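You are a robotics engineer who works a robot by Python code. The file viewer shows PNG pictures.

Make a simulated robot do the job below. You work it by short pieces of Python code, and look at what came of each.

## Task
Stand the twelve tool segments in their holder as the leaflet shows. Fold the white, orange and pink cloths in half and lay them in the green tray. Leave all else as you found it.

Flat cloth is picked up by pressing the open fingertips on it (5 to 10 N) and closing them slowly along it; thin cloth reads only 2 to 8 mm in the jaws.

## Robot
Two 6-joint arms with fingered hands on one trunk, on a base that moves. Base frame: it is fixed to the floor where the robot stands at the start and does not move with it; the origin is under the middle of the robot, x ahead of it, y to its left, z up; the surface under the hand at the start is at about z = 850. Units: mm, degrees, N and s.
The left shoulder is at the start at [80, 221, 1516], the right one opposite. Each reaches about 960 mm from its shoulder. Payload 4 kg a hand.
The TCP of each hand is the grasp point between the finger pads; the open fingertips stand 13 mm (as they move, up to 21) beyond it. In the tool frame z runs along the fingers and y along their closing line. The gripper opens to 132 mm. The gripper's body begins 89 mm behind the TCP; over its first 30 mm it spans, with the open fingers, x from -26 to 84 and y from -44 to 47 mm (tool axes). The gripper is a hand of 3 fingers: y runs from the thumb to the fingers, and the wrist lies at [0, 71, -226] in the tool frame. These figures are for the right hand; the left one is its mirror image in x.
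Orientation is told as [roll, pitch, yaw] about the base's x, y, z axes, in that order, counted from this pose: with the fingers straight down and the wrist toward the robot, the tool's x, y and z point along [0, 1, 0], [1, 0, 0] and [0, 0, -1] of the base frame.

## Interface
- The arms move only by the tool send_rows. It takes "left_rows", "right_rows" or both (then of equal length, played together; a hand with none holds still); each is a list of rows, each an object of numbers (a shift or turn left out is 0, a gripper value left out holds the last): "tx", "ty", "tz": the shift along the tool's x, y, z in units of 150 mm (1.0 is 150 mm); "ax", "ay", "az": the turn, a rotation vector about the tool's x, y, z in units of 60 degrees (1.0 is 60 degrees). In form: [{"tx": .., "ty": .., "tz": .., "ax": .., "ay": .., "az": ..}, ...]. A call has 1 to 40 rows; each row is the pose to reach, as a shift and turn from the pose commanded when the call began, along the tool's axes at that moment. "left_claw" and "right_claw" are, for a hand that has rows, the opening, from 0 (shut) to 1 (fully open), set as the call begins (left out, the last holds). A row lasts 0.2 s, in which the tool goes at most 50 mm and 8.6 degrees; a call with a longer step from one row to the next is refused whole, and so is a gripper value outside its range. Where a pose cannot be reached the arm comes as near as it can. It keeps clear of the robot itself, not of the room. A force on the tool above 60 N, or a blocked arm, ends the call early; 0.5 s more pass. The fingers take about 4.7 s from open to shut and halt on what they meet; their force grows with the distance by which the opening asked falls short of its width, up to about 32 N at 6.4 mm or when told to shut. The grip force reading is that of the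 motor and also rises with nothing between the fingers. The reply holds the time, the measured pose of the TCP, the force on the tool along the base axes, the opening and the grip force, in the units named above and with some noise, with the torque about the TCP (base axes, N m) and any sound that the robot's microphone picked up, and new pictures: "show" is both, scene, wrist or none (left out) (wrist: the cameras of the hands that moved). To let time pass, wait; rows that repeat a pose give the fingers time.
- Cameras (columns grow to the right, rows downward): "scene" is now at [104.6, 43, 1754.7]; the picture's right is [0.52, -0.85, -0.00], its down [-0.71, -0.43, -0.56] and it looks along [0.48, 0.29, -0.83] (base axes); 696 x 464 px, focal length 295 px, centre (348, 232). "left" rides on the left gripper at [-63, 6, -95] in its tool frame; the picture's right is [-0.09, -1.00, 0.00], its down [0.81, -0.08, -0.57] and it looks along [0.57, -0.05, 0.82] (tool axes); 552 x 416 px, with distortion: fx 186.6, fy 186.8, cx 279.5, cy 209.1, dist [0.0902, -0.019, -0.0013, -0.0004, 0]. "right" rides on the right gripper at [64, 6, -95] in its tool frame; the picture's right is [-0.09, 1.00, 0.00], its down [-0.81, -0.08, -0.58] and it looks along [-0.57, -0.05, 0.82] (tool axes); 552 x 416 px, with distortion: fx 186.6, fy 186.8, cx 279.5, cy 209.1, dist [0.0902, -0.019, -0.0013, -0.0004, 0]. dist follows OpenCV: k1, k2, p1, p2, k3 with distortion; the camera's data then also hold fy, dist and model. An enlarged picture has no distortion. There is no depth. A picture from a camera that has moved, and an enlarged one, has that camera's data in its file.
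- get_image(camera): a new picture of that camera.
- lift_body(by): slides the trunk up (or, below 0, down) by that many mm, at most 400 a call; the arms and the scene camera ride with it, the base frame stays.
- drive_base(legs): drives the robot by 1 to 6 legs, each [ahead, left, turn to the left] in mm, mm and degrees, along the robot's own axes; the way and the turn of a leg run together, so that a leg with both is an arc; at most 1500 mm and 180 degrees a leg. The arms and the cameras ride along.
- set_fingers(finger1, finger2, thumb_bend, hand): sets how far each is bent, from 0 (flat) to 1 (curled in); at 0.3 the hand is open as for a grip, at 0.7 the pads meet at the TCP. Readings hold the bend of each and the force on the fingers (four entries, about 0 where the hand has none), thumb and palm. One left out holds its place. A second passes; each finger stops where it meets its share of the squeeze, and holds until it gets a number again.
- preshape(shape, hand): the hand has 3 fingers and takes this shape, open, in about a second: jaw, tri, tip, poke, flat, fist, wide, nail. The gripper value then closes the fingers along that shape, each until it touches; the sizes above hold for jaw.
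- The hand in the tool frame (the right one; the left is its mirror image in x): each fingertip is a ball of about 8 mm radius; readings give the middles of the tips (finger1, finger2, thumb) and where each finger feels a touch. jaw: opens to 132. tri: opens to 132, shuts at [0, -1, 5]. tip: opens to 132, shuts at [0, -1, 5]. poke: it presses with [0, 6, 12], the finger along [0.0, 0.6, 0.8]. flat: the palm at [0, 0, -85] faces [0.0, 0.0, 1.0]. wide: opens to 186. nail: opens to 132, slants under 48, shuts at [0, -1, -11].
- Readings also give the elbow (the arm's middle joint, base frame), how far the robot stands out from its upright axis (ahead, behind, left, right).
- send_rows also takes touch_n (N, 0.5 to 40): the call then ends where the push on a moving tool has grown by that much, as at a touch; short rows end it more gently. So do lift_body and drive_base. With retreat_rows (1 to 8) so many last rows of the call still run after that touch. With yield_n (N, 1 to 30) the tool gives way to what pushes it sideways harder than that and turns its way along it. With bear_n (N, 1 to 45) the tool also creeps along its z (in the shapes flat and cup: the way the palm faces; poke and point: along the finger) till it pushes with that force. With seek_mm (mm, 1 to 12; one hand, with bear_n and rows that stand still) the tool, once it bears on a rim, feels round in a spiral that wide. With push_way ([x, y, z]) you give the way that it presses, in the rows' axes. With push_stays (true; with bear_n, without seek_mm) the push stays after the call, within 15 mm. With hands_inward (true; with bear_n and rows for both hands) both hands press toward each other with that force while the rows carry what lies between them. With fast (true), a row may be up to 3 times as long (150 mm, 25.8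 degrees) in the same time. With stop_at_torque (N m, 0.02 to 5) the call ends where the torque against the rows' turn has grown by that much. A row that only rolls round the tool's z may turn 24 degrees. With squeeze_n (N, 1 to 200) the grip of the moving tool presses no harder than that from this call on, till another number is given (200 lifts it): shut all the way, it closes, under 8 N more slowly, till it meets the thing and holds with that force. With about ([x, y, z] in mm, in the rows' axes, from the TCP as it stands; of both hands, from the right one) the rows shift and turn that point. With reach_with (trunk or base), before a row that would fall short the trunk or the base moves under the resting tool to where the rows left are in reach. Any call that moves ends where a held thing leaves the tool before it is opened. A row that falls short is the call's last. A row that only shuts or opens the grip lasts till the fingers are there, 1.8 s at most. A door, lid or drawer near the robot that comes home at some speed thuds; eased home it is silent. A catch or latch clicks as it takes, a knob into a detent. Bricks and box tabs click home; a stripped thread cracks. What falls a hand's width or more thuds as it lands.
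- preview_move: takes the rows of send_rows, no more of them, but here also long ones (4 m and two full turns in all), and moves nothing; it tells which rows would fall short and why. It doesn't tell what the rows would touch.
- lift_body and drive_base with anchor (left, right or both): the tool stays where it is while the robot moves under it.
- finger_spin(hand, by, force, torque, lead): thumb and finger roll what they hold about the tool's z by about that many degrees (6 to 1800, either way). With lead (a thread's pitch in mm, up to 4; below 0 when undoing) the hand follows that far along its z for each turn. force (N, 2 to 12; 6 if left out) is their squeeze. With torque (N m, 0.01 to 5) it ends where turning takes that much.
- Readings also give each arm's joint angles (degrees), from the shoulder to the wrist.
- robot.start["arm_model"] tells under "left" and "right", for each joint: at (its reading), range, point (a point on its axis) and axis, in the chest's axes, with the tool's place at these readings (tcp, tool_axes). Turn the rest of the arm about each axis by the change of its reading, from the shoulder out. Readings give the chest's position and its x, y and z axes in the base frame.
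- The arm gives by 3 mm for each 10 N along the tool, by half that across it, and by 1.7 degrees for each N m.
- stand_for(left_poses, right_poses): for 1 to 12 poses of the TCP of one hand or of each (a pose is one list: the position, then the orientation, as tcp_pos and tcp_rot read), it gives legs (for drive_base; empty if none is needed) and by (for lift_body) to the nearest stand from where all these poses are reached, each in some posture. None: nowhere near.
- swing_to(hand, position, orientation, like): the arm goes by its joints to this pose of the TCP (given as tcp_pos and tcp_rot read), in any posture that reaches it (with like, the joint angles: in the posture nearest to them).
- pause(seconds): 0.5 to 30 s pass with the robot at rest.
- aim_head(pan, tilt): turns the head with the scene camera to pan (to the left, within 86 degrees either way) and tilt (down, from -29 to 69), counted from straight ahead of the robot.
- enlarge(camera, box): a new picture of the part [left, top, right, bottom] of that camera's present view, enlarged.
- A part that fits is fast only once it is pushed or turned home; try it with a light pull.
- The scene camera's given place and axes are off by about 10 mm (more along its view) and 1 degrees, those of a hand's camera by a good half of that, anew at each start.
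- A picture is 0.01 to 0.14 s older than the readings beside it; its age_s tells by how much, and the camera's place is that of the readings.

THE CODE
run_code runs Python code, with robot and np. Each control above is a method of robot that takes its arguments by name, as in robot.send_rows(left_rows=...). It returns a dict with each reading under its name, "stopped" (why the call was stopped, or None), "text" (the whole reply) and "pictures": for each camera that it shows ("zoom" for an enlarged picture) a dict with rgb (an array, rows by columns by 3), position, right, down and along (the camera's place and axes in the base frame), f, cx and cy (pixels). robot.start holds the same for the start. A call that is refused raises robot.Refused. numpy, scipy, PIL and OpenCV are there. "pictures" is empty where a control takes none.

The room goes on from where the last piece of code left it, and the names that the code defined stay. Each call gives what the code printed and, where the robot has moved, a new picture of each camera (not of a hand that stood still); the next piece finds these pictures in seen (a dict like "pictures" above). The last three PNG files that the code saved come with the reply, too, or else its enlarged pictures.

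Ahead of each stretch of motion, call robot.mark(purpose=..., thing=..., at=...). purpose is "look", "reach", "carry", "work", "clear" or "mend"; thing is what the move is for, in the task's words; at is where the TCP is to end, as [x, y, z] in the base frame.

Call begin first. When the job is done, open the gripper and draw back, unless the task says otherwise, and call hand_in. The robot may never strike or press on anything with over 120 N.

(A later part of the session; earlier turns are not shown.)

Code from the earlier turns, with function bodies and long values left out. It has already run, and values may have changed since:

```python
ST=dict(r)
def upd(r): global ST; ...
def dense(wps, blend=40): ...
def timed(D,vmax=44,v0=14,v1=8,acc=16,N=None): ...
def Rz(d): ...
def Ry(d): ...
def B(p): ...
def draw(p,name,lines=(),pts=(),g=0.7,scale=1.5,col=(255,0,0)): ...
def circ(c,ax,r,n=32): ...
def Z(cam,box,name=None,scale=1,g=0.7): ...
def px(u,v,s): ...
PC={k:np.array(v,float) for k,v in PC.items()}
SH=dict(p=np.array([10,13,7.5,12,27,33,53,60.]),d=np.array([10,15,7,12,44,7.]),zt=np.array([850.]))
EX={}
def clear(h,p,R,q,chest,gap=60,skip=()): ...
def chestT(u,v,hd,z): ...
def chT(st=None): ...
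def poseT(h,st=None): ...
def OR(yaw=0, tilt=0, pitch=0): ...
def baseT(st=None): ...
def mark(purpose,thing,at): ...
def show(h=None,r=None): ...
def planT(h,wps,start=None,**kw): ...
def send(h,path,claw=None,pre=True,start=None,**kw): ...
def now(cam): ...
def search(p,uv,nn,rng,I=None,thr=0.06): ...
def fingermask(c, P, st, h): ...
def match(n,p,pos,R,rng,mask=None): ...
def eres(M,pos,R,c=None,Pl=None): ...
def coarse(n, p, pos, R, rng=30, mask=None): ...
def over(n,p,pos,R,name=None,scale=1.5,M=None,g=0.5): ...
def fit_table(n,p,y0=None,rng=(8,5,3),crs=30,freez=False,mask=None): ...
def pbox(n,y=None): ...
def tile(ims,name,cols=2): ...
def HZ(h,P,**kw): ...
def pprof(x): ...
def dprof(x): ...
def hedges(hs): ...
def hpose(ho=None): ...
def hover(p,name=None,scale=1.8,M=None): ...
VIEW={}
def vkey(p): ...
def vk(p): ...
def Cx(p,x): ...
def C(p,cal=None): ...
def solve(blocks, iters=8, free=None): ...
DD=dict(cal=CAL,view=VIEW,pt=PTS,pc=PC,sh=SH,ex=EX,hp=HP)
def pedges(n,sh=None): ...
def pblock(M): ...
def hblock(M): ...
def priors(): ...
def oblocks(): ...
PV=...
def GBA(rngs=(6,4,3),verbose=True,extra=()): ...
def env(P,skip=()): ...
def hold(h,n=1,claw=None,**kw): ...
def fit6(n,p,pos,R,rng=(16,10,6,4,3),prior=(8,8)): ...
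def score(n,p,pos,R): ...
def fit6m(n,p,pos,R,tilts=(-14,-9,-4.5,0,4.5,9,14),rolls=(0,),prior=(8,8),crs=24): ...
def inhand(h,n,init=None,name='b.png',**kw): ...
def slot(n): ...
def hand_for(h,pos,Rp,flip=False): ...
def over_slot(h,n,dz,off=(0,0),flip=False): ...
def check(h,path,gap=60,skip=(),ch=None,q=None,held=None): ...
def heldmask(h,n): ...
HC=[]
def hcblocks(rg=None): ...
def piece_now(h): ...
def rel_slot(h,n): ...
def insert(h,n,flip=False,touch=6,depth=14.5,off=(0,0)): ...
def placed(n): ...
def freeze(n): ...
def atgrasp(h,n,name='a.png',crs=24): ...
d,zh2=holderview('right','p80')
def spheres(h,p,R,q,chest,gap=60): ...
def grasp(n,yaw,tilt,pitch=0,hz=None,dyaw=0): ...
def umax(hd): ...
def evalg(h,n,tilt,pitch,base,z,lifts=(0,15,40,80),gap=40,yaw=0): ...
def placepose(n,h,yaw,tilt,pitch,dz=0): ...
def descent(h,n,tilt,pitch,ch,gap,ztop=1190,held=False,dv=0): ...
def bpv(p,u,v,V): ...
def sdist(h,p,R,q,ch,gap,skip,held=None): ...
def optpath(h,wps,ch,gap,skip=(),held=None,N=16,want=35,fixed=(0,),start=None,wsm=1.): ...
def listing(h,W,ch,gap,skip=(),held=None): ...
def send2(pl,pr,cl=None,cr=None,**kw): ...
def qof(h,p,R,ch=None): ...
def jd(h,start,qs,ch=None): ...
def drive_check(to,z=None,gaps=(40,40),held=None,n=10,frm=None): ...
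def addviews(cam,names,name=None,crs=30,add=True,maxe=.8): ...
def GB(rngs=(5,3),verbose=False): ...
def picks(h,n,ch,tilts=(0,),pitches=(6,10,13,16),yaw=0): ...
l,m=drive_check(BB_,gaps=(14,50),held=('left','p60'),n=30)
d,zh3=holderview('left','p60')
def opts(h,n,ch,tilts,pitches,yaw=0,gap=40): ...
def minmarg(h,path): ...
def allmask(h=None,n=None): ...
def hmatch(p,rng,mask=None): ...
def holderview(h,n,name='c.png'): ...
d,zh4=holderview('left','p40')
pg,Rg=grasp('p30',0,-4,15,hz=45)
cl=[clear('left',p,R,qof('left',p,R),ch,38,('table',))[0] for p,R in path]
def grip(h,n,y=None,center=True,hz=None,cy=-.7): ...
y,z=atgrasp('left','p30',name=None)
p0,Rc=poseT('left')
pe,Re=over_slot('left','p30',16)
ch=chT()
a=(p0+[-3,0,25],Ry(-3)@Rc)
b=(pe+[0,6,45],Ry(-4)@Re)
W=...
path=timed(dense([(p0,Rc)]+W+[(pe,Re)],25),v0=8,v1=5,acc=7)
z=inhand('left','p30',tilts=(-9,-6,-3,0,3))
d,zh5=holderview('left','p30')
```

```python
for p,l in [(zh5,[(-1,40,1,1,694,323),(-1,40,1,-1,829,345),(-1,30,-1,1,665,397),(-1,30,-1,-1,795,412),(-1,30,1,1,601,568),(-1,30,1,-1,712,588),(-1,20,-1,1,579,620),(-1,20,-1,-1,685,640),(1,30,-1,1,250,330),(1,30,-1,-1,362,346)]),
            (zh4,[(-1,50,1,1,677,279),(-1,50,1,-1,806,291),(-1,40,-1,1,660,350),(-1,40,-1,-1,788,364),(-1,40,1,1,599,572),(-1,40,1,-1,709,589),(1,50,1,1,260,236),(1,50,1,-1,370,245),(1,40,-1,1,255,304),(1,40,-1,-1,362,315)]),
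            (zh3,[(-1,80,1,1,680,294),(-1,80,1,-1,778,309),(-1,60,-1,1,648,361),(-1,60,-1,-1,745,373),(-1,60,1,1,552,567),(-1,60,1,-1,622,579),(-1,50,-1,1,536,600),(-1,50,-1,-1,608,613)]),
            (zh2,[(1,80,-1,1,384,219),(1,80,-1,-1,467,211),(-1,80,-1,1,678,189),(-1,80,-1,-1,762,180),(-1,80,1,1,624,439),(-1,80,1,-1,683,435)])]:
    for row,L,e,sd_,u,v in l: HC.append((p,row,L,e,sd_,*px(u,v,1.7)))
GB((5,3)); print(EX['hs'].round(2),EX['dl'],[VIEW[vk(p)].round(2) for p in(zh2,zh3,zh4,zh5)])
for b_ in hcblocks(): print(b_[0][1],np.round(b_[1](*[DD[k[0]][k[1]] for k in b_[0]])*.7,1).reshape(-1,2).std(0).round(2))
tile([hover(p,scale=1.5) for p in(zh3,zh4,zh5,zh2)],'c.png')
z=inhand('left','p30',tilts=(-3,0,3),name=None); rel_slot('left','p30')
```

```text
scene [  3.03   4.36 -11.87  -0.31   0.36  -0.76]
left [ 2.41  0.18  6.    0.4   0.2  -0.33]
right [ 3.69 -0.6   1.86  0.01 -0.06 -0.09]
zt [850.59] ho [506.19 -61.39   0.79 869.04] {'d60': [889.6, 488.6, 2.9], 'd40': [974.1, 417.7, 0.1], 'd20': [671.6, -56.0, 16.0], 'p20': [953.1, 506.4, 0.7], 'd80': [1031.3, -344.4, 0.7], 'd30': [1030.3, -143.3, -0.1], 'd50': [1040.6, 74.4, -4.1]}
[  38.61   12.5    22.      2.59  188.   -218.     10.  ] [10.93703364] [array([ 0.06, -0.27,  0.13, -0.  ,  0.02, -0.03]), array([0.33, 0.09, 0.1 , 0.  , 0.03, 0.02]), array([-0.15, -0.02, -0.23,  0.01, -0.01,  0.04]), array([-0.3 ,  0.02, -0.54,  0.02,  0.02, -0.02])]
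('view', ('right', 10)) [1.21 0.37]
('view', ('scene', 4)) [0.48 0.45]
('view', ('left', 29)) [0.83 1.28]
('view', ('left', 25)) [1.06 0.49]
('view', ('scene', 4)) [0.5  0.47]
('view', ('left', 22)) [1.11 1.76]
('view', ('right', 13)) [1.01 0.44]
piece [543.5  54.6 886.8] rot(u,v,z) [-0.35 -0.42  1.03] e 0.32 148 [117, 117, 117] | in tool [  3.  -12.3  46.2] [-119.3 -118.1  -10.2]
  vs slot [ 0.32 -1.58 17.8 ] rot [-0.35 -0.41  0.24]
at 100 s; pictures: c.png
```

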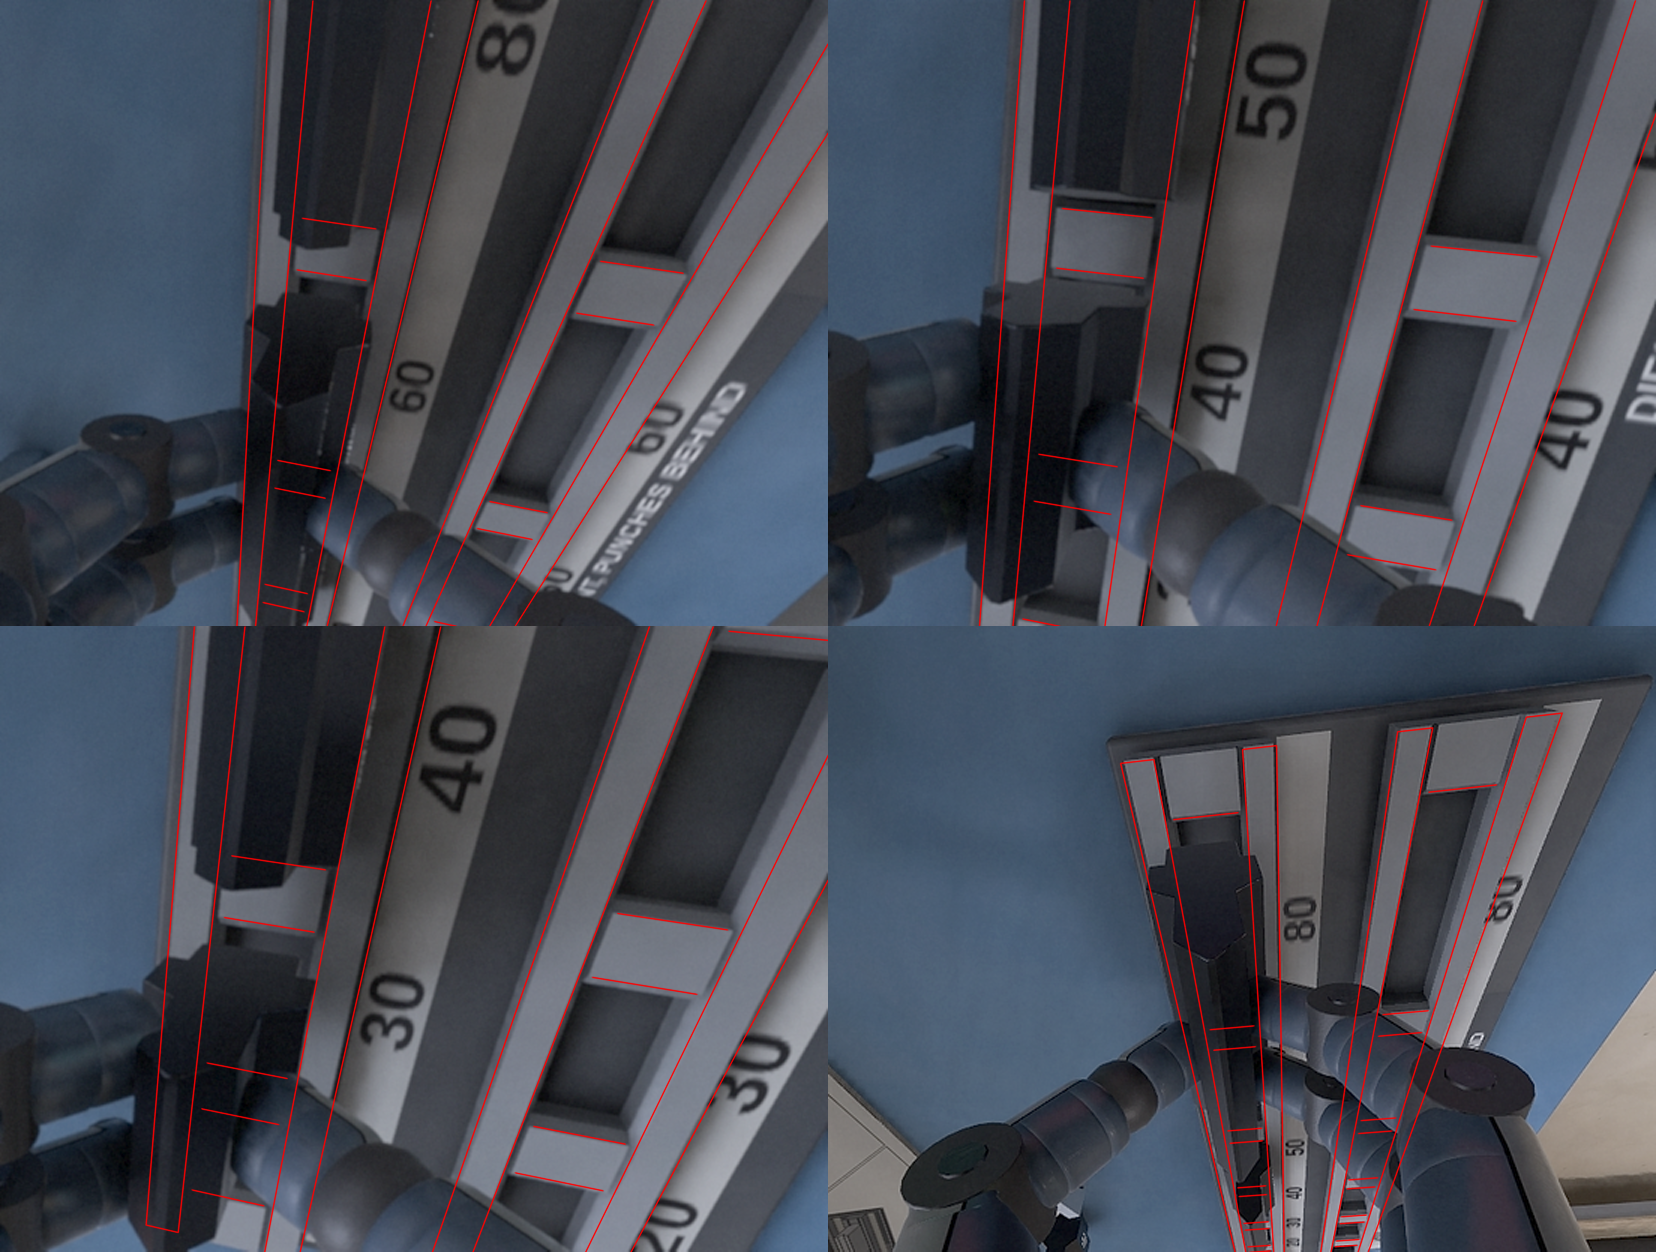

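```python
r=insert('left','p30',off=(-.2,.2),touch=6,depth=14)
z=inhand('left','p30',tilts=(-3,0,3)); e=rel_slot('left','p30')
```

```text
left n 7 dmax 490 margin 20.0 qend [-43. -25.   0. 107.  25. -91.  60.] min [-43. -26.   0. 107.  25. -95.  60.] max [-43. -25.   0. 112.  25. -91.  62.] maxstep 1.0
  clear [(-10, 'holder*', 'held', 5), (4, 'table*', 'held', 6), (14, 'p40', 'tip', 2), (17, 'p40*', 'held', 0), (36, 'table', 'tip', 6), (71, 'p50', 'tip', 0), (75, 'p50*', 'held', 0)]
t 102.1 stopped stopped in row 7 (left hand): the force on the tool changed by as much as was asked; the commanded pose now lies on the row's line, as far along as the tool got base [317.9  74.4 -20.2] chestz 1581.7
left [544.   56.  906.4] z [ 0.228 -0.057 -0.972] y [0.974 0.008 0.228] F [ 0.4  1.1 -0.5] M [-0.17  0.02 -0.05] gap 12.2 grip 31.8 q [-43. -25.   0. 107.  25. -92.  60.]
  >> left_touch: [[-11.7, 5.5, 2.1], [11.1, 5.1, 3.9], [-0.2, -9.5, 3.8]]
  vs slot [ -0.58   0.15 -10.49] rot [ 0.04  0.09 -0.07]
piece [542.6  56.4 860.3] rot(u,v,z) [ 1.14 -0.87  0.75] e 0.3 141 [110, 106, 79] | in tool [  3.1 -11.8  44.4] [-119.2 -118.2   -8.1]
  vs slot [-0.54  0.26 -8.72] rot [ 1.13 -0.88 -0.04]
at 102 s; pictures: scene, left, b.png
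```

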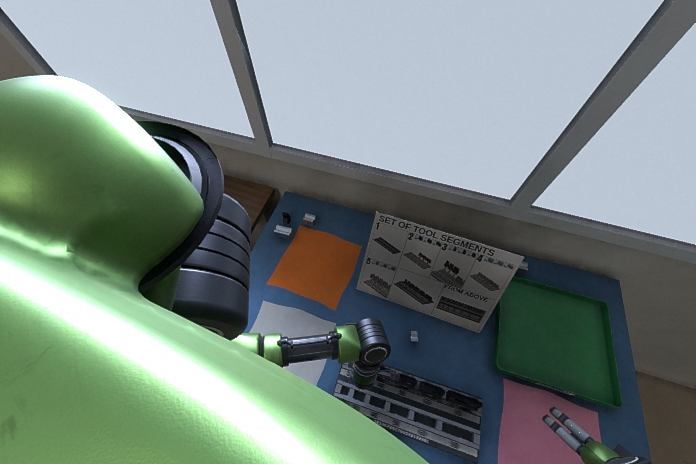

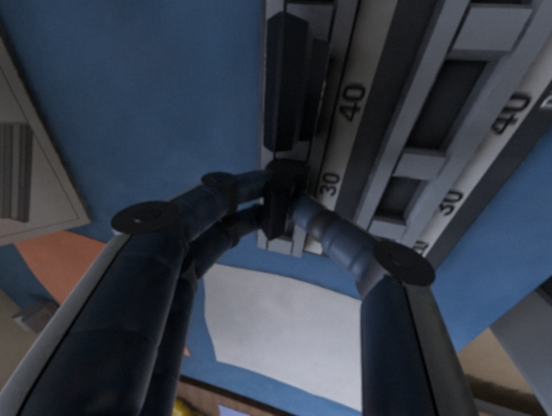

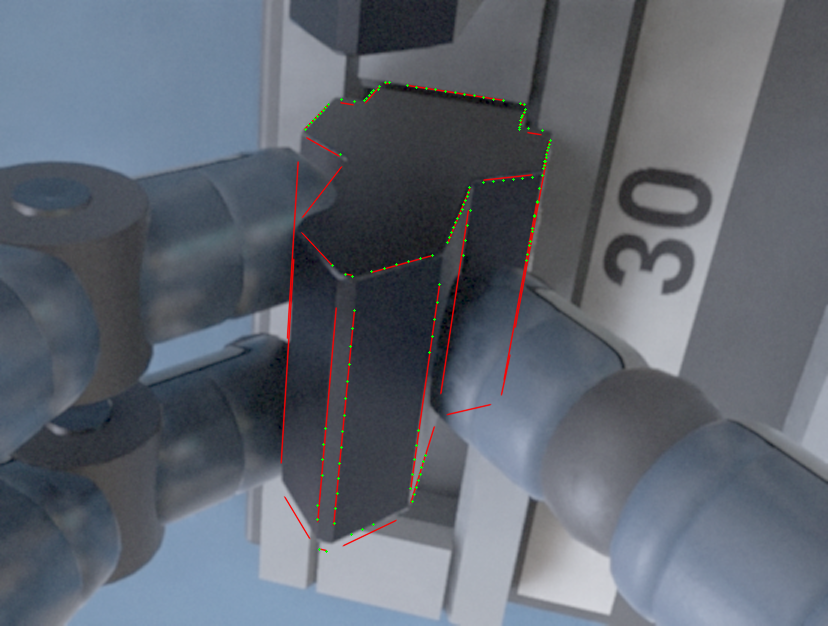

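```python
placed('p30')
for b,z_ in(((320,190,-20),1582),((320,225,-20),1582),((320,225,-20),1560),((340,215,-12),1582)):
    print(b,z_); ch2=chestT(*b,z_); opts('left','p20',ch2,(-15,-22),(8,12),gap=30); opts('left','d60',ch2,(-10,-20),(12,),gap=46); opts('left','d40',ch2,(0,-15),(12,),gap=46)
```

```text
(320, 190, -20) 1582
p20 -15 8 pick m [19, 7] d 719 [(13, 'd60', 'finger'), (50, 'd40', 'tip')] place m [25, 19] 514 [(15, 'p30', 'tip')]
p20 -15 12 pick m [15, 7] d 706 [(11, 'd60', 'finger'), (50, 'd40', 'tip')] place m [26, 21] 511 [(15, 'p30', 'tip')]
p20 -22 8 pick m [10, 11] d 733 [(13, 'd60', 'finger'), (45, 'frame', 'wrist')] place m [28, 23] 512 [(15, 'p30', 'tip')]
p20 -22 12 pick m [15, 9] d 720 [(10, 'd60', 'finger'), (51, 'd40', 'tip')] place m [30, 25] 509 [(15, 'p30', 'tip')]
d60 -10 12 pick m [9, 3] d 657 [(12, 'p20', 'tip'), (48, 'd40', 'tip')] place m [40, 34] 654 [(20, 'p60', 'finger')]
d60 -20 12 pick m [9, 2] d 675 [(11, 'p20', 'tip'), (49, 'd40', 'tip')] place m [43, 41] 635 [(18, 'p60', 'finger')]
d40 0 12 pick m [17, 10] d 698 [(36, 'd60', 'finger'), (56, 'frame', 'wrist')] place m [28, 22] 587 [(21, 'p40', 'finger')]
d40 -15 12 pick m [19, 10] d 711 [(27, 'd60', 'finger'), (51, 'frame', 'wrist')] place m [39, 34] 558 [(19, 'p40', 'finger')]
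(320, 225, -20) 1582
p20 -15 8 pick m [14, 5] d 710 [(13, 'd60', 'finger'), (50, 'd40', 'tip')] place m [26, 21] 530 [(15, 'p30', 'tip')]
p20 -15 12 pick m [13, 6] d 697 [(11, 'd60', 'finger'), (50, 'd40', 'tip')] place m [28, 22] 526 [(15, 'p30', 'tip')]
p20 -22 8 pick m [10, 7] d 723 [(13, 'd60', 'finger'), (45, 'frame', 'wrist')] place m [30, 25] 526 [(15, 'p30', 'tip')]
p20 -22 12 pick m [16, 7] d 710 [(10, 'd60', 'finger'), (51, 'd40', 'tip')] place m [32, 27] 522 [(15, 'p30', 'tip')]
d60 -10 12 pick m [8, 2] d 650 [(12, 'p20', 'tip'), (48, 'd40', 'tip')] place m [42, 36] 679 [(20, 'p60', 'finger')]
d60 -20 12 pick m [8, 2] d 665 [(11, 'p20', 'tip'), (49, 'd40', 'tip')] place m [42, 42] 659 [(18, 'p60', 'finger')]
d40 0 12 pick m [16, 9] d 697 [(36, 'd60', 'finger'), (57, 'frame', 'wrist')] place m [29, 23] 610 [(21, 'p40', 'finger')]
d40 -15 12 pick m [18, 10] d 707 [(27, 'd60', 'finger'), (52, 'frame', 'wrist')] place m [40, 34] 578 [(19, 'p40', 'finger')]
(320, 225, -20) 1560
p20 -15 8 pick m [7, 0] d 696 [(13, 'd60', 'finger'), (50, 'd40', 'tip')] place m [23, 18] 511 [(15, 'p30', 'tip')]
p20 -15 12 pick m [8, 1] d 683 [(11, 'd60', 'finger'), (50, 'd40', 'tip')] place m [25, 19] 508 [(15, 'p30', 'tip')]
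p20 -22 8 pick m [9, 1] d 709 [(13, 'd60', 'finger'), (46, 'frame', 'wrist')] place m [27, 23] 506 [(15, 'p30', 'tip')]
p20 -22 12 pick m [9, 2] d 696 [(10, 'd60', 'finger'), (51, 'd40', 'tip')] place m [29, 24] 503 [(15, 'p30', 'tip')]
d60 -10 12 pick m [4, -2] d 634 [(12, 'p20', 'tip'), (48, 'd40', 'tip')] place m [39, 33] 664 [(20, 'p60', 'finger')]
d60 -20 12 pick m [3, -2] d 650 [(11, 'p20', 'tip'), (49, 'd40', 'tip')] place m [42, 39] 643 [(18, 'p60', 'finger')]
d40 0 12 pick m [11, 5] d 682 [(36, 'd60', 'finger'), (57, 'frame', 'wrist')] place m [26, 20] 593 [(21, 'p40', 'finger')]
d40 -15 12 pick m [12, 5] d 692 [(27, 'd60', 'finger'), (52, 'frame', 'wrist')] place m [37, 31] 561 [(19, 'p40', 'finger')]
(340, 215, -12) 1582
p20 -15 8 pick m [15, 6] d 713 [(13, 'd60', 'finger'), (50, 'd40', 'tip')] place m [26, 20] 536 [(15, 'p30', 'tip')]
p20 -15 12 pick m [14, 6] d 699 [(11, 'd60', 'finger'), (50, 'd40', 'tip')] place m [27, 22] 532 [(15, 'p30', 'tip')]
p20 -22 8 pick m [10, 8] d 725 [(13, 'd60', 'finger'), (46, 'frame', 'wrist')] place m [30, 25] 531 [(15, 'p30', 'tip')]
p20 -22 12 pick m [17, 7] d 712 [(10, 'd60', 'finger'), (51, 'd40', 'tip')] place m [31, 26] 528 [(15, 'p30', 'tip')]
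d60 -10 12 pick m [8, 2] d 652 [(12, 'p20', 'tip'), (48, 'd40', 'tip')] place m [34, 34] 687 [(20, 'p60', 'finger')]
d60 -20 12 pick m [8, 2] d 667 [(11, 'p20', 'tip'), (49, 'd40', 'tip')] place m [35, 35] 666 [(18, 'p60', 'finger')]
d40 0 12 pick m [18, 10] d 702 [(36, 'd60', 'finger'), (58, 'frame', 'wrist')] place m [29, 23] 616 [(21, 'p40', 'finger')]
d40 -15 12 pick m [20, 11] d 711 [(27, 'd60', 'finger'), (52, 'frame', 'wrist')] place m [37, 34] 585 [(19, 'p40', 'finger')]
at 102 s; pictures: none, as the robot has not moved
```

```python
B2=(319,220,-20.2); sh=np.array([B2[0]-baseT()[0],B2[1]-baseT()[1],0])
p0,Rc=poseT('left'); pg,Rg=grasp('p20',0,-20,13,hz=44.5); ch=chT()
a=(p0+[0,0,45],Ry(-2)@Rc); b=(pg+[-2,0,45]-sh,Ry(-8)@Rg)
W=optpath('left',[a,(np.array([650,190,985.]),OR(0,-10,27)),(np.array([820,320,980.]),OR(0,-15,28)),b],ch,38,skip=('table',),N=14,want=46)
path=[(p0,Rc)]+timed(dense([(p0,Rc)]+W,25),v0=10,v1=8,acc=10); check('left',path,34,skip=('table',)); assert minmarg('left',path)>4
cl=[clear('left',p,R,qof('left',p,R),ch,38,('table',))[0] for p,R in path]; print([c_[0] for c_ in cl]); assert min(c_[0] for c_ in cl[4:])>18
mark('reach','punch 20',pg)
r=send('left',path,claw=0.235)
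l,m=drive_check(B2,gaps=(30,50),n=20); assert m>=14
r=upd(robot.drive_base(legs=[l])); show()
y,z=atgrasp('left','p20'); addviews('left',['d60','d40'],'b.png',add=False)
```

```text
left n 17 dmax 654 margin 7.4 qend [  41.   21.    0.   62.    8. -108.  -30.] min [ -44.  -34.    0.   62.    6. -108.  -30.] max [ 41.  21.   0. 125.  25. -92.  63.] maxstep 14.0
  clear [(3, 'p30', 'tip', 0), (18, 'holder', 'tip', 0), (20, 'p40', 'tip', 0), (51, 'd40', 'tip', 16), (72, 'p50', 'tip', 0), (86, 'leaf', 'tip', 9), (97, 'd60', 'finger', 16)]
[4, 9, 11, 23, 50, 86, 111, 121, 98, 85, 86, 102, 108, 84, 63, 55, 51]
left hand would fall short: row 10, 11, 12, 13, 14, 15, 16, 17 (row 10: the arm would meet the robot's body; short by 37.0 mm and 2.0 degrees; another posture of the arm reaches the last pose; with reach_with the robot looks for a place from which the rows are in reach)
left fingertips at the last pose, as now bent (base frame): [[478.0, 902.0, 947.0], [465.0, 920.0, 938.0], [454.0, 896.0, 935.0]]
Traceback (most recent call last):
  File "code71", line 9, in <module>
    r=send('left',path,claw=0.235)
  File "code28", line 36, in send
    if 'every row is in reach' not in pv['text']: print(pv['text'][:600]); raise RuntimeError('preview')
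                                                                           ^^^^^^^^^^^^^^^^^^^^^^^^^^^^^
RuntimeError: preview
at 102 s; pictures: scene
```

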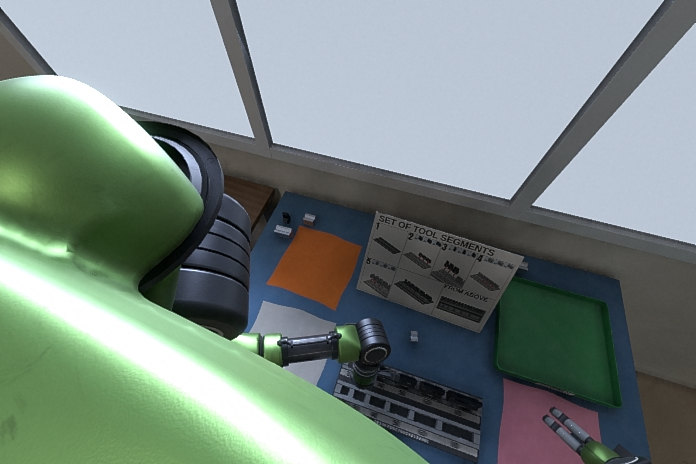

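```python
def elbow_y(q): return 220.8+np.sin(np.radians(q[0]))*376.9*np.sin(np.radians(q[1]+5.79))
_sd=sdist
def sdist(h,p,R,q,ch,gap,skip,held=None): return np.r_[(elbow_y(q)-165)*2+20,_sd(h,p,R,q,ch,gap,skip,held)]
W=optpath('left',[a,(np.array([680,150,985.]),OR(0,-10,27)),(np.array([820,300,980.]),OR(0,-15,26)),b],ch,38,skip=('table',),N=14,want=46)
path=[(p0,Rc)]+timed(dense([(p0,Rc)]+W,25),v0=10,v1=8,acc=10); Qs=check('left',path,34,skip=('table',)); print([round(elbow_y(q)) for q in Qs]); assert minmarg('left',path)>4
cl=[clear('left',p,R,qof('left',p,R),ch,38,('table',))[0] for p,R in path]; print([c_[0] for c_ in cl]); assert min(c_[0] for c_ in cl[4:])>18
r=send('left',path,claw=0.235)
l,m=drive_check(B2,gaps=(30,50),n=20); assert m>=14
r=upd(robot.drive_base(legs=[l])); show()
y,z=atgrasp('left','p20'); addviews('left',['d60','d40'],'b.png',add=False)
```

```text
left n 17 dmax 654 margin 7.4 qend [  41.   21.    0.   62.    8. -108.  -30.] min [ -44.  -33.    0.   62.    7. -108.  -30.] max [ 41.  21.   0. 126.  25. -92.  64.] maxstep 14.0
  clear [(3, 'p30', 'tip', 0), (18, 'holder', 'tip', 0), (20, 'p40', 'tip', 0), (51, 'd40', 'tip', 16), (72, 'p50', 'tip', 0), (77, 'leaf', 'tip', 9), (97, 'd60', 'finger', 16)]
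[307, 311, 316, 316, 301, 271, 234, 201, 182, 177, 185, 202, 228, 261, 292, 318, 334]
[4, 9, 11, 24, 50, 86, 116, 117, 92, 76, 77, 96, 103, 86, 65, 56, 51]
t 107.7 stopped None base [317.9  74.4 -20.2] chestz 1581.8
left [950.4 363.3 942.6] z [ 0.342 -0.34  -0.876] y [0.933 0.015 0.358] F [-0.4  1.   0.8] M [-0.14 -0.04 -0.03] gap 30.3 grip 0.1 q [  41.   21.    0.   62.    8. -107.  -30.]
drive [-49. 137.   0.] [(15, 'left', 'p20', 'tip', np.float64(1.0)), (38, 'left', 'd60', 'tip', np.float64(0.6)), (39, 'left', 'd40', 'tip', np.float64(0.2)), (71, 'left', 'table', 'tip', np.float64(0.0)), (114, 'right', 'p80', 'tip', np.float64(1.0))]
t 110.0 stopped None base [314.7 221.5 -19.8] chestz 1581.8
left [950.  505.7 942.5] z [ 0.342 -0.34  -0.876] y [0.933 0.015 0.358] F [-0.3  1.6  0.4] M [-0.24 -0.04 -0.06] gap 30.3 grip 0.1 q [  41.   21.    0.   62.    8. -107.  -30.]
right [ 541.1 -238.2 1056.8] z [ 0.485  0.144 -0.863] y [0.335 0.881 0.335] F [0.3 0.  0.7] M [ 0.01  0.09 -0.03] gap 50.0 grip 0.0 q [  35.  -22.    0.  128.   -8.  -78. -112.]
seen [952.7 506.1   0.5 850.6] was [953.1 506.4   0.7] e 0.47 grip point in tool [ 16.  -14.5  42.3] tips [[-12.6, 23.3, 5.1], [11.3, 22.9, 5.0], [0.4, -23.9, 4.3]]
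left d60 [889.1 488.4   2.9 850.5] model [889.6 488.6   2.9] 0.25 137
left d40 [973.8 417.5  -0.  850.7] model [974.1 417.7   0.1] 0.21 198
at 110 s; pictures: scene, right, left, a.png, b.png
```

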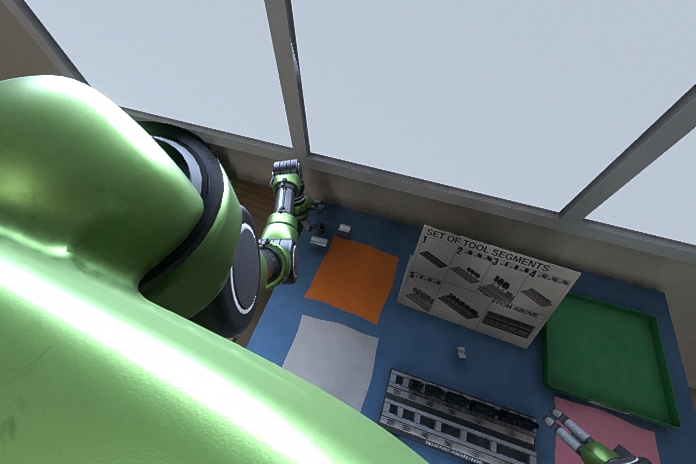

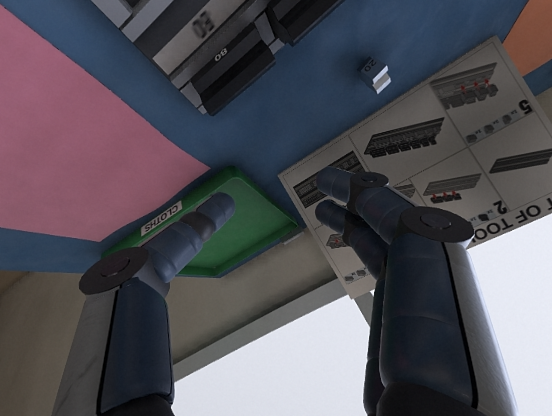

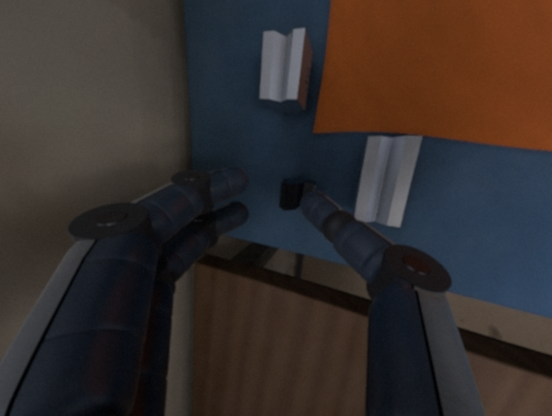

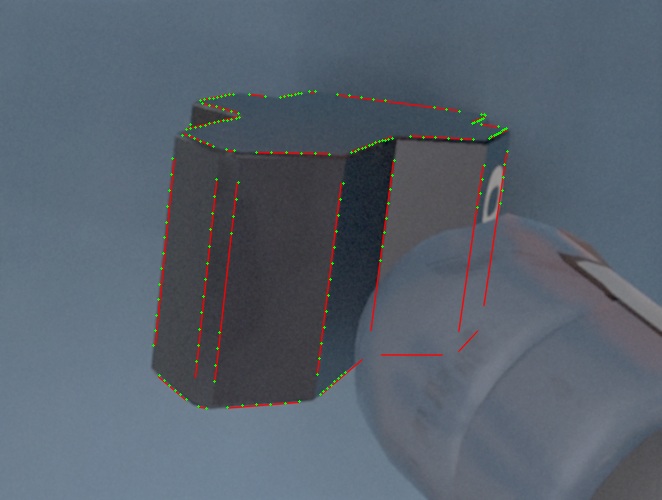

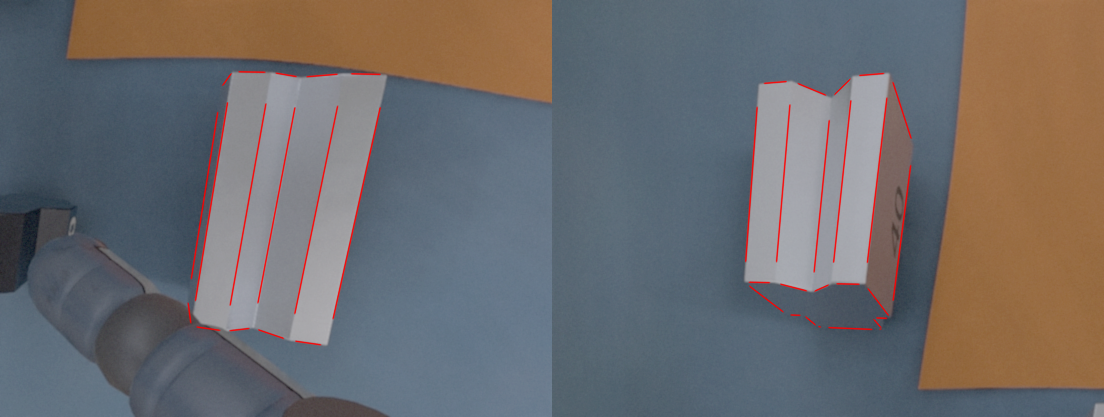

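```python
PC['p20']=y[:3].copy(); pg,Rg=grasp('p20',0,-20,13,hz=44.5); pg=pg+Rg[:,0]*.5+Rg[:,1]*.3
path=planT('left',[(pg+[0,0,18],Ry(-1)@Rg,12),(pg,Rg)],vmax=14,v0=10,v1=5); check('left',path,30,skip=('table',))
r=send('left',path)
y,z=atgrasp('left','p20')
```

```text
left n 5 dmax 708 margin 8.1 qend [ 40.  33.   0.  34.   5. -99. -30.] min [  40.   23.    0.   34.    5. -107.  -30.] max [ 41.  33.   0.  58.   7. -99. -30.] maxstep 7.0
  clear [(3, 'p20', 'tip', 4), (10, 'd60', 'finger', 4), (51, 'd40', 'tip', 4), (66, 'frame', 'wrist', 4), (101, 'wall', 'wrist', 4)]
t 111.7 stopped None base [314.8 221.6 -19.8] chestz 1581.8
left [952.4 509.4 899. ] z [ 0.211 -0.342 -0.916] y [0.975 0.009 0.222] F [-0.3  0.4  1. ] M [-0.03 -0.05  0.01] gap 30.3 grip 0.1 q [ 40.  34.   0.  34.   5. -99. -30.]
seen [952.6 506.3   0.6 850.6] was [952.7 506.1   0.5] e 0.6 grip point in tool [-1.6 -0.7  4.7] tips [[-12.6, 23.3, 5.1], [11.3, 22.9, 5.0], [0.4, -23.9, 4.3]]
at 112 s; pictures: scene, left, a.png
```

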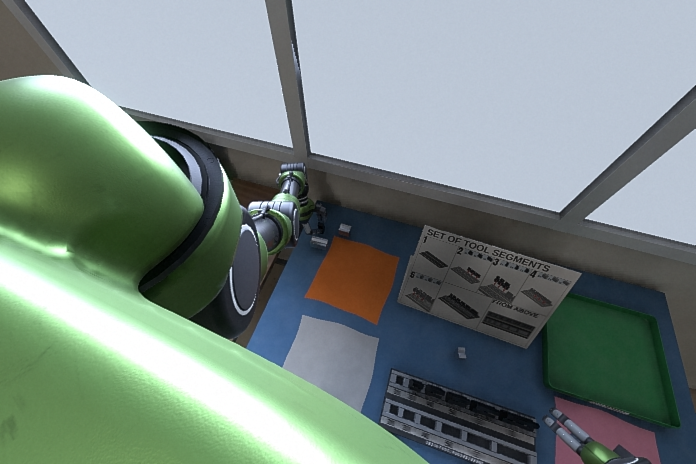

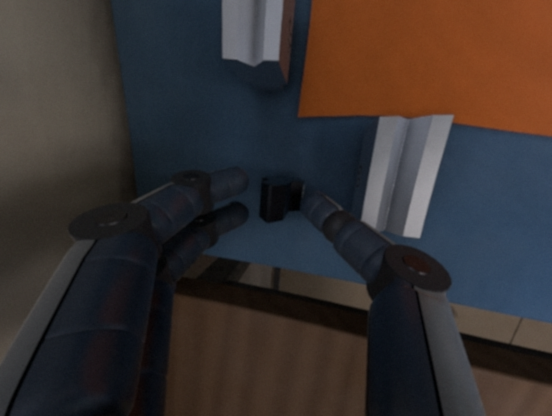

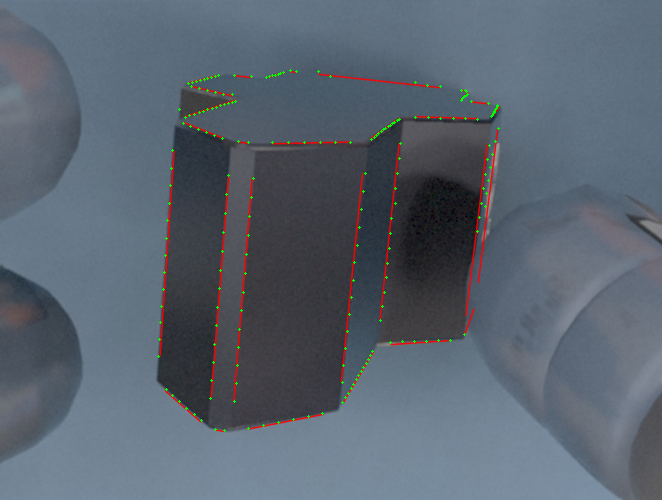

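```python
zt_=Z('left',[195,150,345,245]); c=C(zt_); p,R=poseT('left')
Ls=[]
for t in ST['left_fingertips']:
    X=p+R@np.array(t); Ls.append(circ(X,X-c['position'],8))
draw(c,'a.png',Ls,scale=2,g=.5)
```

```text
at 112 s; pictures: a.png
```

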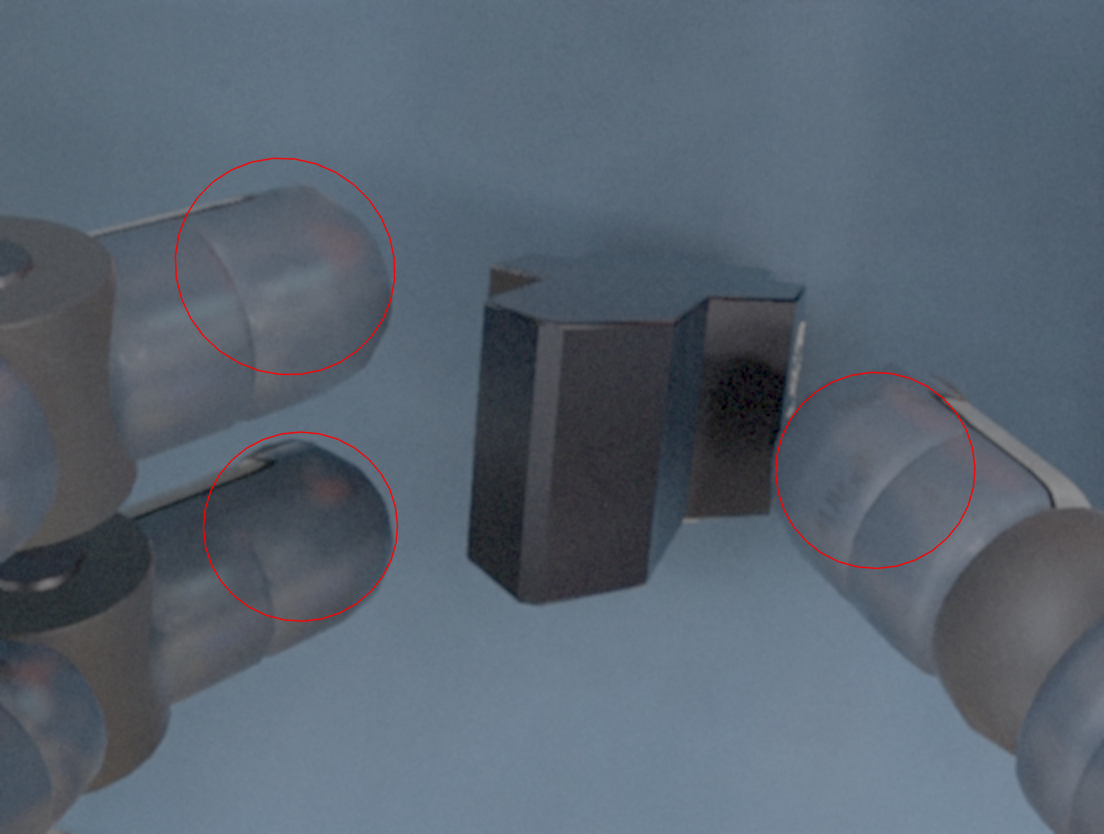

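```python
PV.append(('p20',z)); freeze('p20')
z=grip('left','p20',y,hz=44.5)
p0,Rc=poseT('left'); pe,Re=over_slot('left','p20',16); ch=chT()
a=(p0+[0,0,62],Ry(-10)@Rc); b=(pe+[0,8,45],Ry(-4)@Re)
W=optpath('left',[a,(np.array([840,440,990.]),OR(0,-20,30)),(np.array([690,280,990.]),OR(0,-20,26)),b],ch,14,skip=('table',),held='p20',N=14,want=42)
path=timed(dense([(p0,Rc),(p0+[0,0,25],Ry(-2)@Rc)]+W+[(pe,Re)],20),v0=8,v1=5,acc=7); Qs=check('left',path,14,held='p20'); assert minmarg('left',path)>4
print([(p.round().astype(int).tolist(),int(_sd('left',p,R,qof('left',p,R),ch,14,(),'p20').min())) for p,R in path]); print([round(elbow_y(q)) for q in Qs])
```

```text
offset [-1.6  0.   0.3]
t 112.7 stopped None base [314.7 221.5 -19.7] chestz 1581.8
left [951.8 507.6 898.9] z [ 0.211 -0.34  -0.916] y [0.975 0.009 0.222] F [0.3 0.6 1.2] M [-0.04  0.04 -0.02] gap 9.9 grip 17.2 q [ 40.  33.   0.  34.   5. -99. -30.]
  >> left_touch: [[-12.0, 8.0, 4.4], [10.8, 5.4, 5.5], [0.8, -8.1, 6.3]]
t 114.3 stopped None base [314.7 221.5 -19.8] chestz 1581.8
left [952.1 507.5 899.5] z [ 0.211 -0.34  -0.916] y [0.975 0.009 0.222] F [-0.3  1.5  0.8] M [-0.21 -0.03 -0.02] gap 11.2 grip 32.1 q [  40.   33.    0.   35.    5. -100.  -30.]
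  >> left_touch: [[-11.5, 9.6, 2.5], [10.0, 7.3, 4.3], [0.0, -4.9, 4.1]]
  tips [[-12.5, 13.8, 4.8], [12.3, 13.3, 5.5], [0.1, -11.0, 2.9]] ff [14.4, 15.5, 0.0, 0.1, 30.1, 0.1]
piece [954.4 506.  852.8] rot(u,v,z) [-0.39 -0.32 -2.  ] e 0.28 120 [91, 48, 44, 44, 39, 36, 22] | in tool [14.4 -8.1 43.8] [-110.9 -111.4    6.4]
left n 21 dmax 697 margin 6.0 qend [-48. -21.   0. 107.  32. -81.  58.] min [ -50.  -30.    0.   42.    6. -109.  -30.] max [ 41.  30.   0. 120.  32. -81.  62.] maxstep 12.0
  clear [(12, 'table*', 'held', 0), (15, 'holder*', 'held', 20), (15, 'p30', 'tip', 20), (18, 'p30*', 'held', 20), (23, 'd60', 'finger', 0), (34, 'd60*', 'held', 4), (40, 'd40*', 'held', 4)]
[([952, 507, 910], 16), ([952, 507, 928], 33), ([952, 507, 949], 49), ([943, 496, 962], 50), ([920, 468, 965], 38), ([893, 436, 970], 38), ([865, 406, 973], 58), ([835, 376, 975], 82), ([805, 346, 977], 84), ([775, 317, 978], 84), ([744, 289, 978], 85), ([713, 261, 978], 84), ([682, 233, 978], 84), ([651, 205, 978], 84), ([619, 177, 978], 83), ([589, 151, 978], 67), ([564, 129, 977], 53), ([545, 111, 973], 33), ([540, 104, 954], 25), ([540, 102, 940], 21), ([540, 100, 932], 14)]
[363, 351, 336, 310, 272, 237, 212, 195, 189, 192, 205, 226, 252, 277, 298, 309, 312, 310, 302, 297, 293]
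at 114 s; pictures: scene, left, a.png
```

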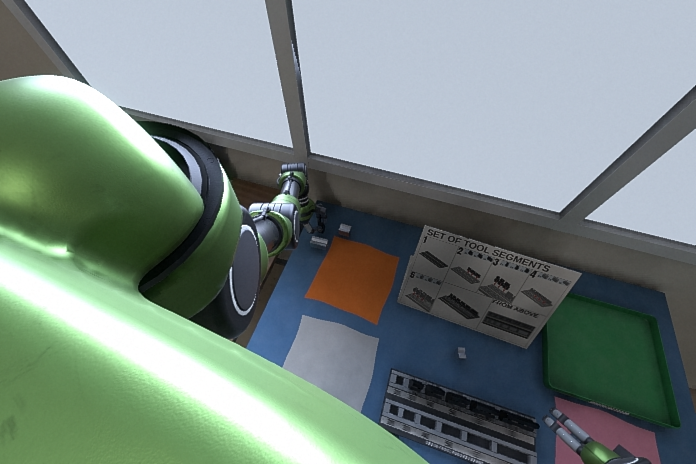

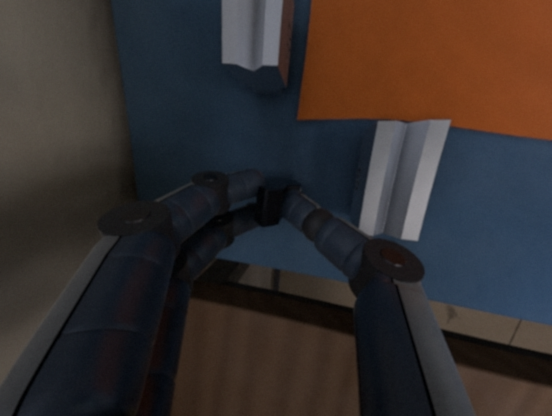

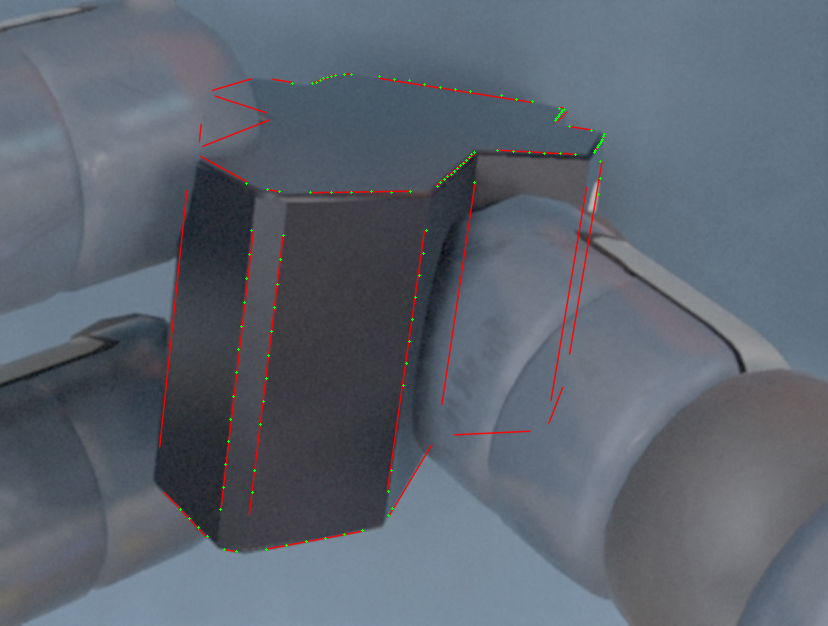

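```python
mark('carry','punch 20',over_slot('left','p20',-11)[0])
r=send('left',path)
z=inhand('left','p20',tilts=(-6,-4,-2,0,2),crs=40); rel_slot('left','p20')
def holdershow(h,n,name='c.png'):
    s_,_=slot(n); L=int(n[1:3])/2; sg=1 if now(h)['position'][1]>s_[1] else -1
    z=HZ(h,s_+np.array([[-35,sg*(L+50),0],[35,sg*(L+50),0],[-100 if n[0]=='p' else 100,0,0],[30,-sg*50,0],[-30,-sg*50,0]]),pad=1.05); hover(z,name,1.7); return z
zh6=holdershow('left','p20')
```

```text
t 119.7 stopped None base [314.7 221.5 -19.8] chestz 1581.8
left [540.1  99.8 930.7] z [ 0.224 -0.322 -0.92 ] y [0.974 0.054 0.218] F [-0.7  0.5 -1.1] M [-0.07 -0.1   0.01] gap 11.2 grip 31.9 q [-48. -21.   0. 106.  32. -81.  58.]
  >> left_touch: [[-11.7, 8.5, 2.6], [9.2, 8.5, 3.7], [-0.2, -5.9, 3.4]]
piece [543.9  98.4 883.6] rot(u,v,z) [-0.3  -3.03  1.53] e 0.39 118 [94, 94, 94, 93, 54] | in tool [14.1 -6.7 44.6] [-112.8 -112.8    9.1]
  vs slot [ 1.25 -0.71 14.54] rot [-0.32 -3.03  0.74]
at 120 s; pictures: scene, left, b.png, c.png
```

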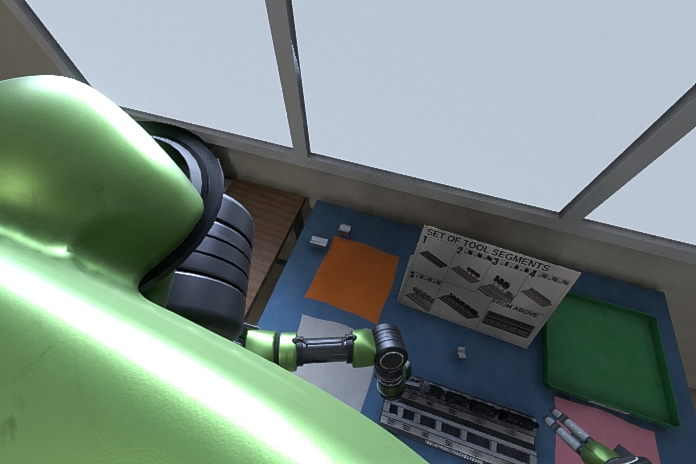

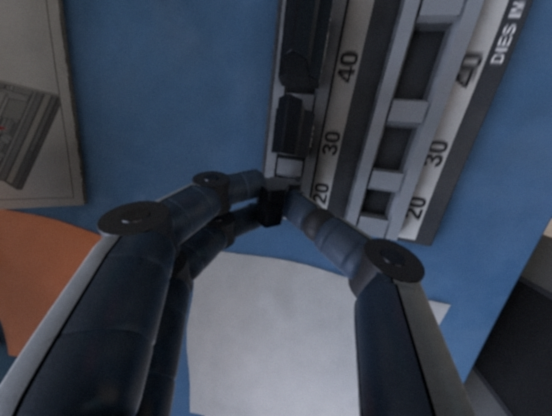

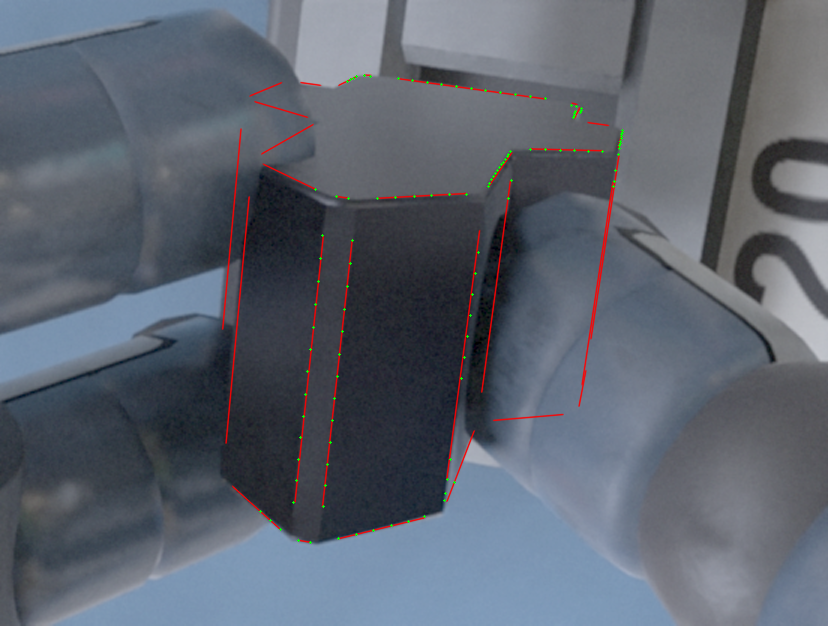

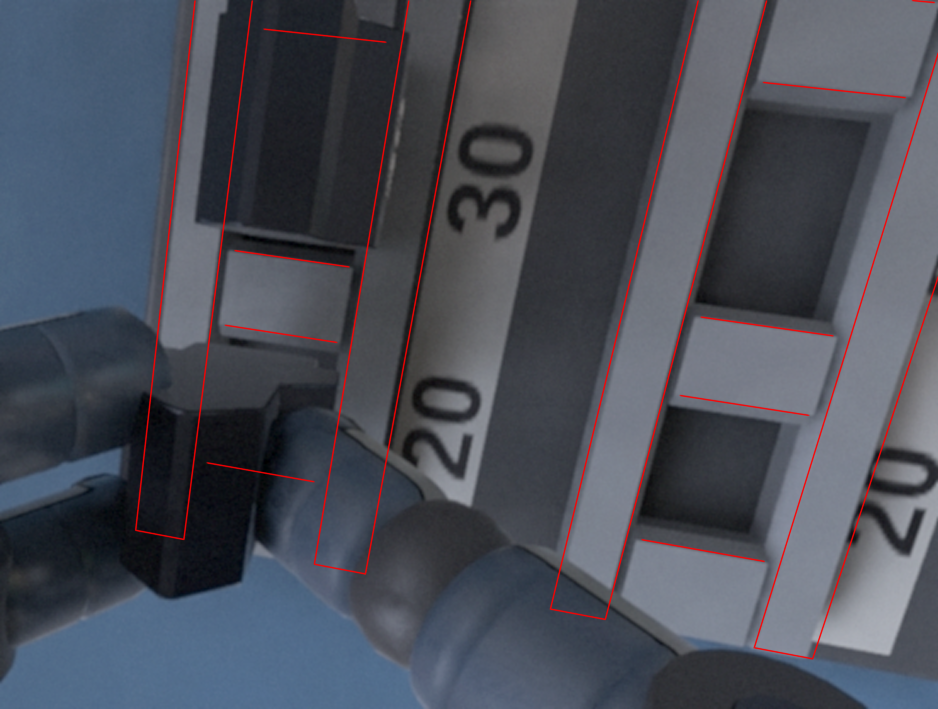

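```python
r=insert('left','p20',off=(-.4,0),touch=5,depth=14)
z=inhand('left','p20',tilts=(-2,0,2)); e=rel_slot('left','p20')
```

```text
left n 8 dmax 520 margin 31.5 qend [-45. -19.   0. 100.  35. -81.  53.] min [-47. -20.   0. 100.  33. -83.  53.] max [-45. -19.   0. 106.  35. -81.  57.] maxstep 1.0
  clear [(-10, 'holder*', 'held', 6), (4, 'table*', 'held', 7), (10, 'p30', 'tip', 3), (17, 'p30*', 'held', 0), (36, 'table', 'tip', 7), (57, 'p40', 'tip', 0), (65, 'p40*', 'held', 0)]
t 122.1 stopped stopped in row 8 (left hand): the force on the tool changed by as much as was asked; the commanded pose now lies on the row's line, as far along as the tool got base [314.7 221.5 -19.8] chestz 1581.7
left [541.4 100.2 905.6] z [ 0.178 -0.319 -0.931] y [0.984 0.046 0.172] F [-0.8  0.3  0.5] M [-0.01 -0.07  0.01] gap 11.2 grip 32.0 q [-45. -19.   0. 101.  35. -81.  54.]
  >> left_touch: [[-11.1, 8.4, 3.6], [10.5, 8.4, 3.3], [-0.1, -6.8, 4.3]]
  vs slot [  0.27  -0.16 -10.69] rot [-0.02 -0.32  0.32]
piece [542.6  99.5 858.2] rot(u,v,z) [0.41 0.01 1.3 ] e 0.51 118 [85, 85, 82] | in tool [14.6 -7.  44.5] [-112.6 -112.2    9.2]
  vs slot [ -0.02   0.36 -10.8 ] rot [0.41 0.01 0.51]
at 122 s; pictures: scene, left, b.png
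```

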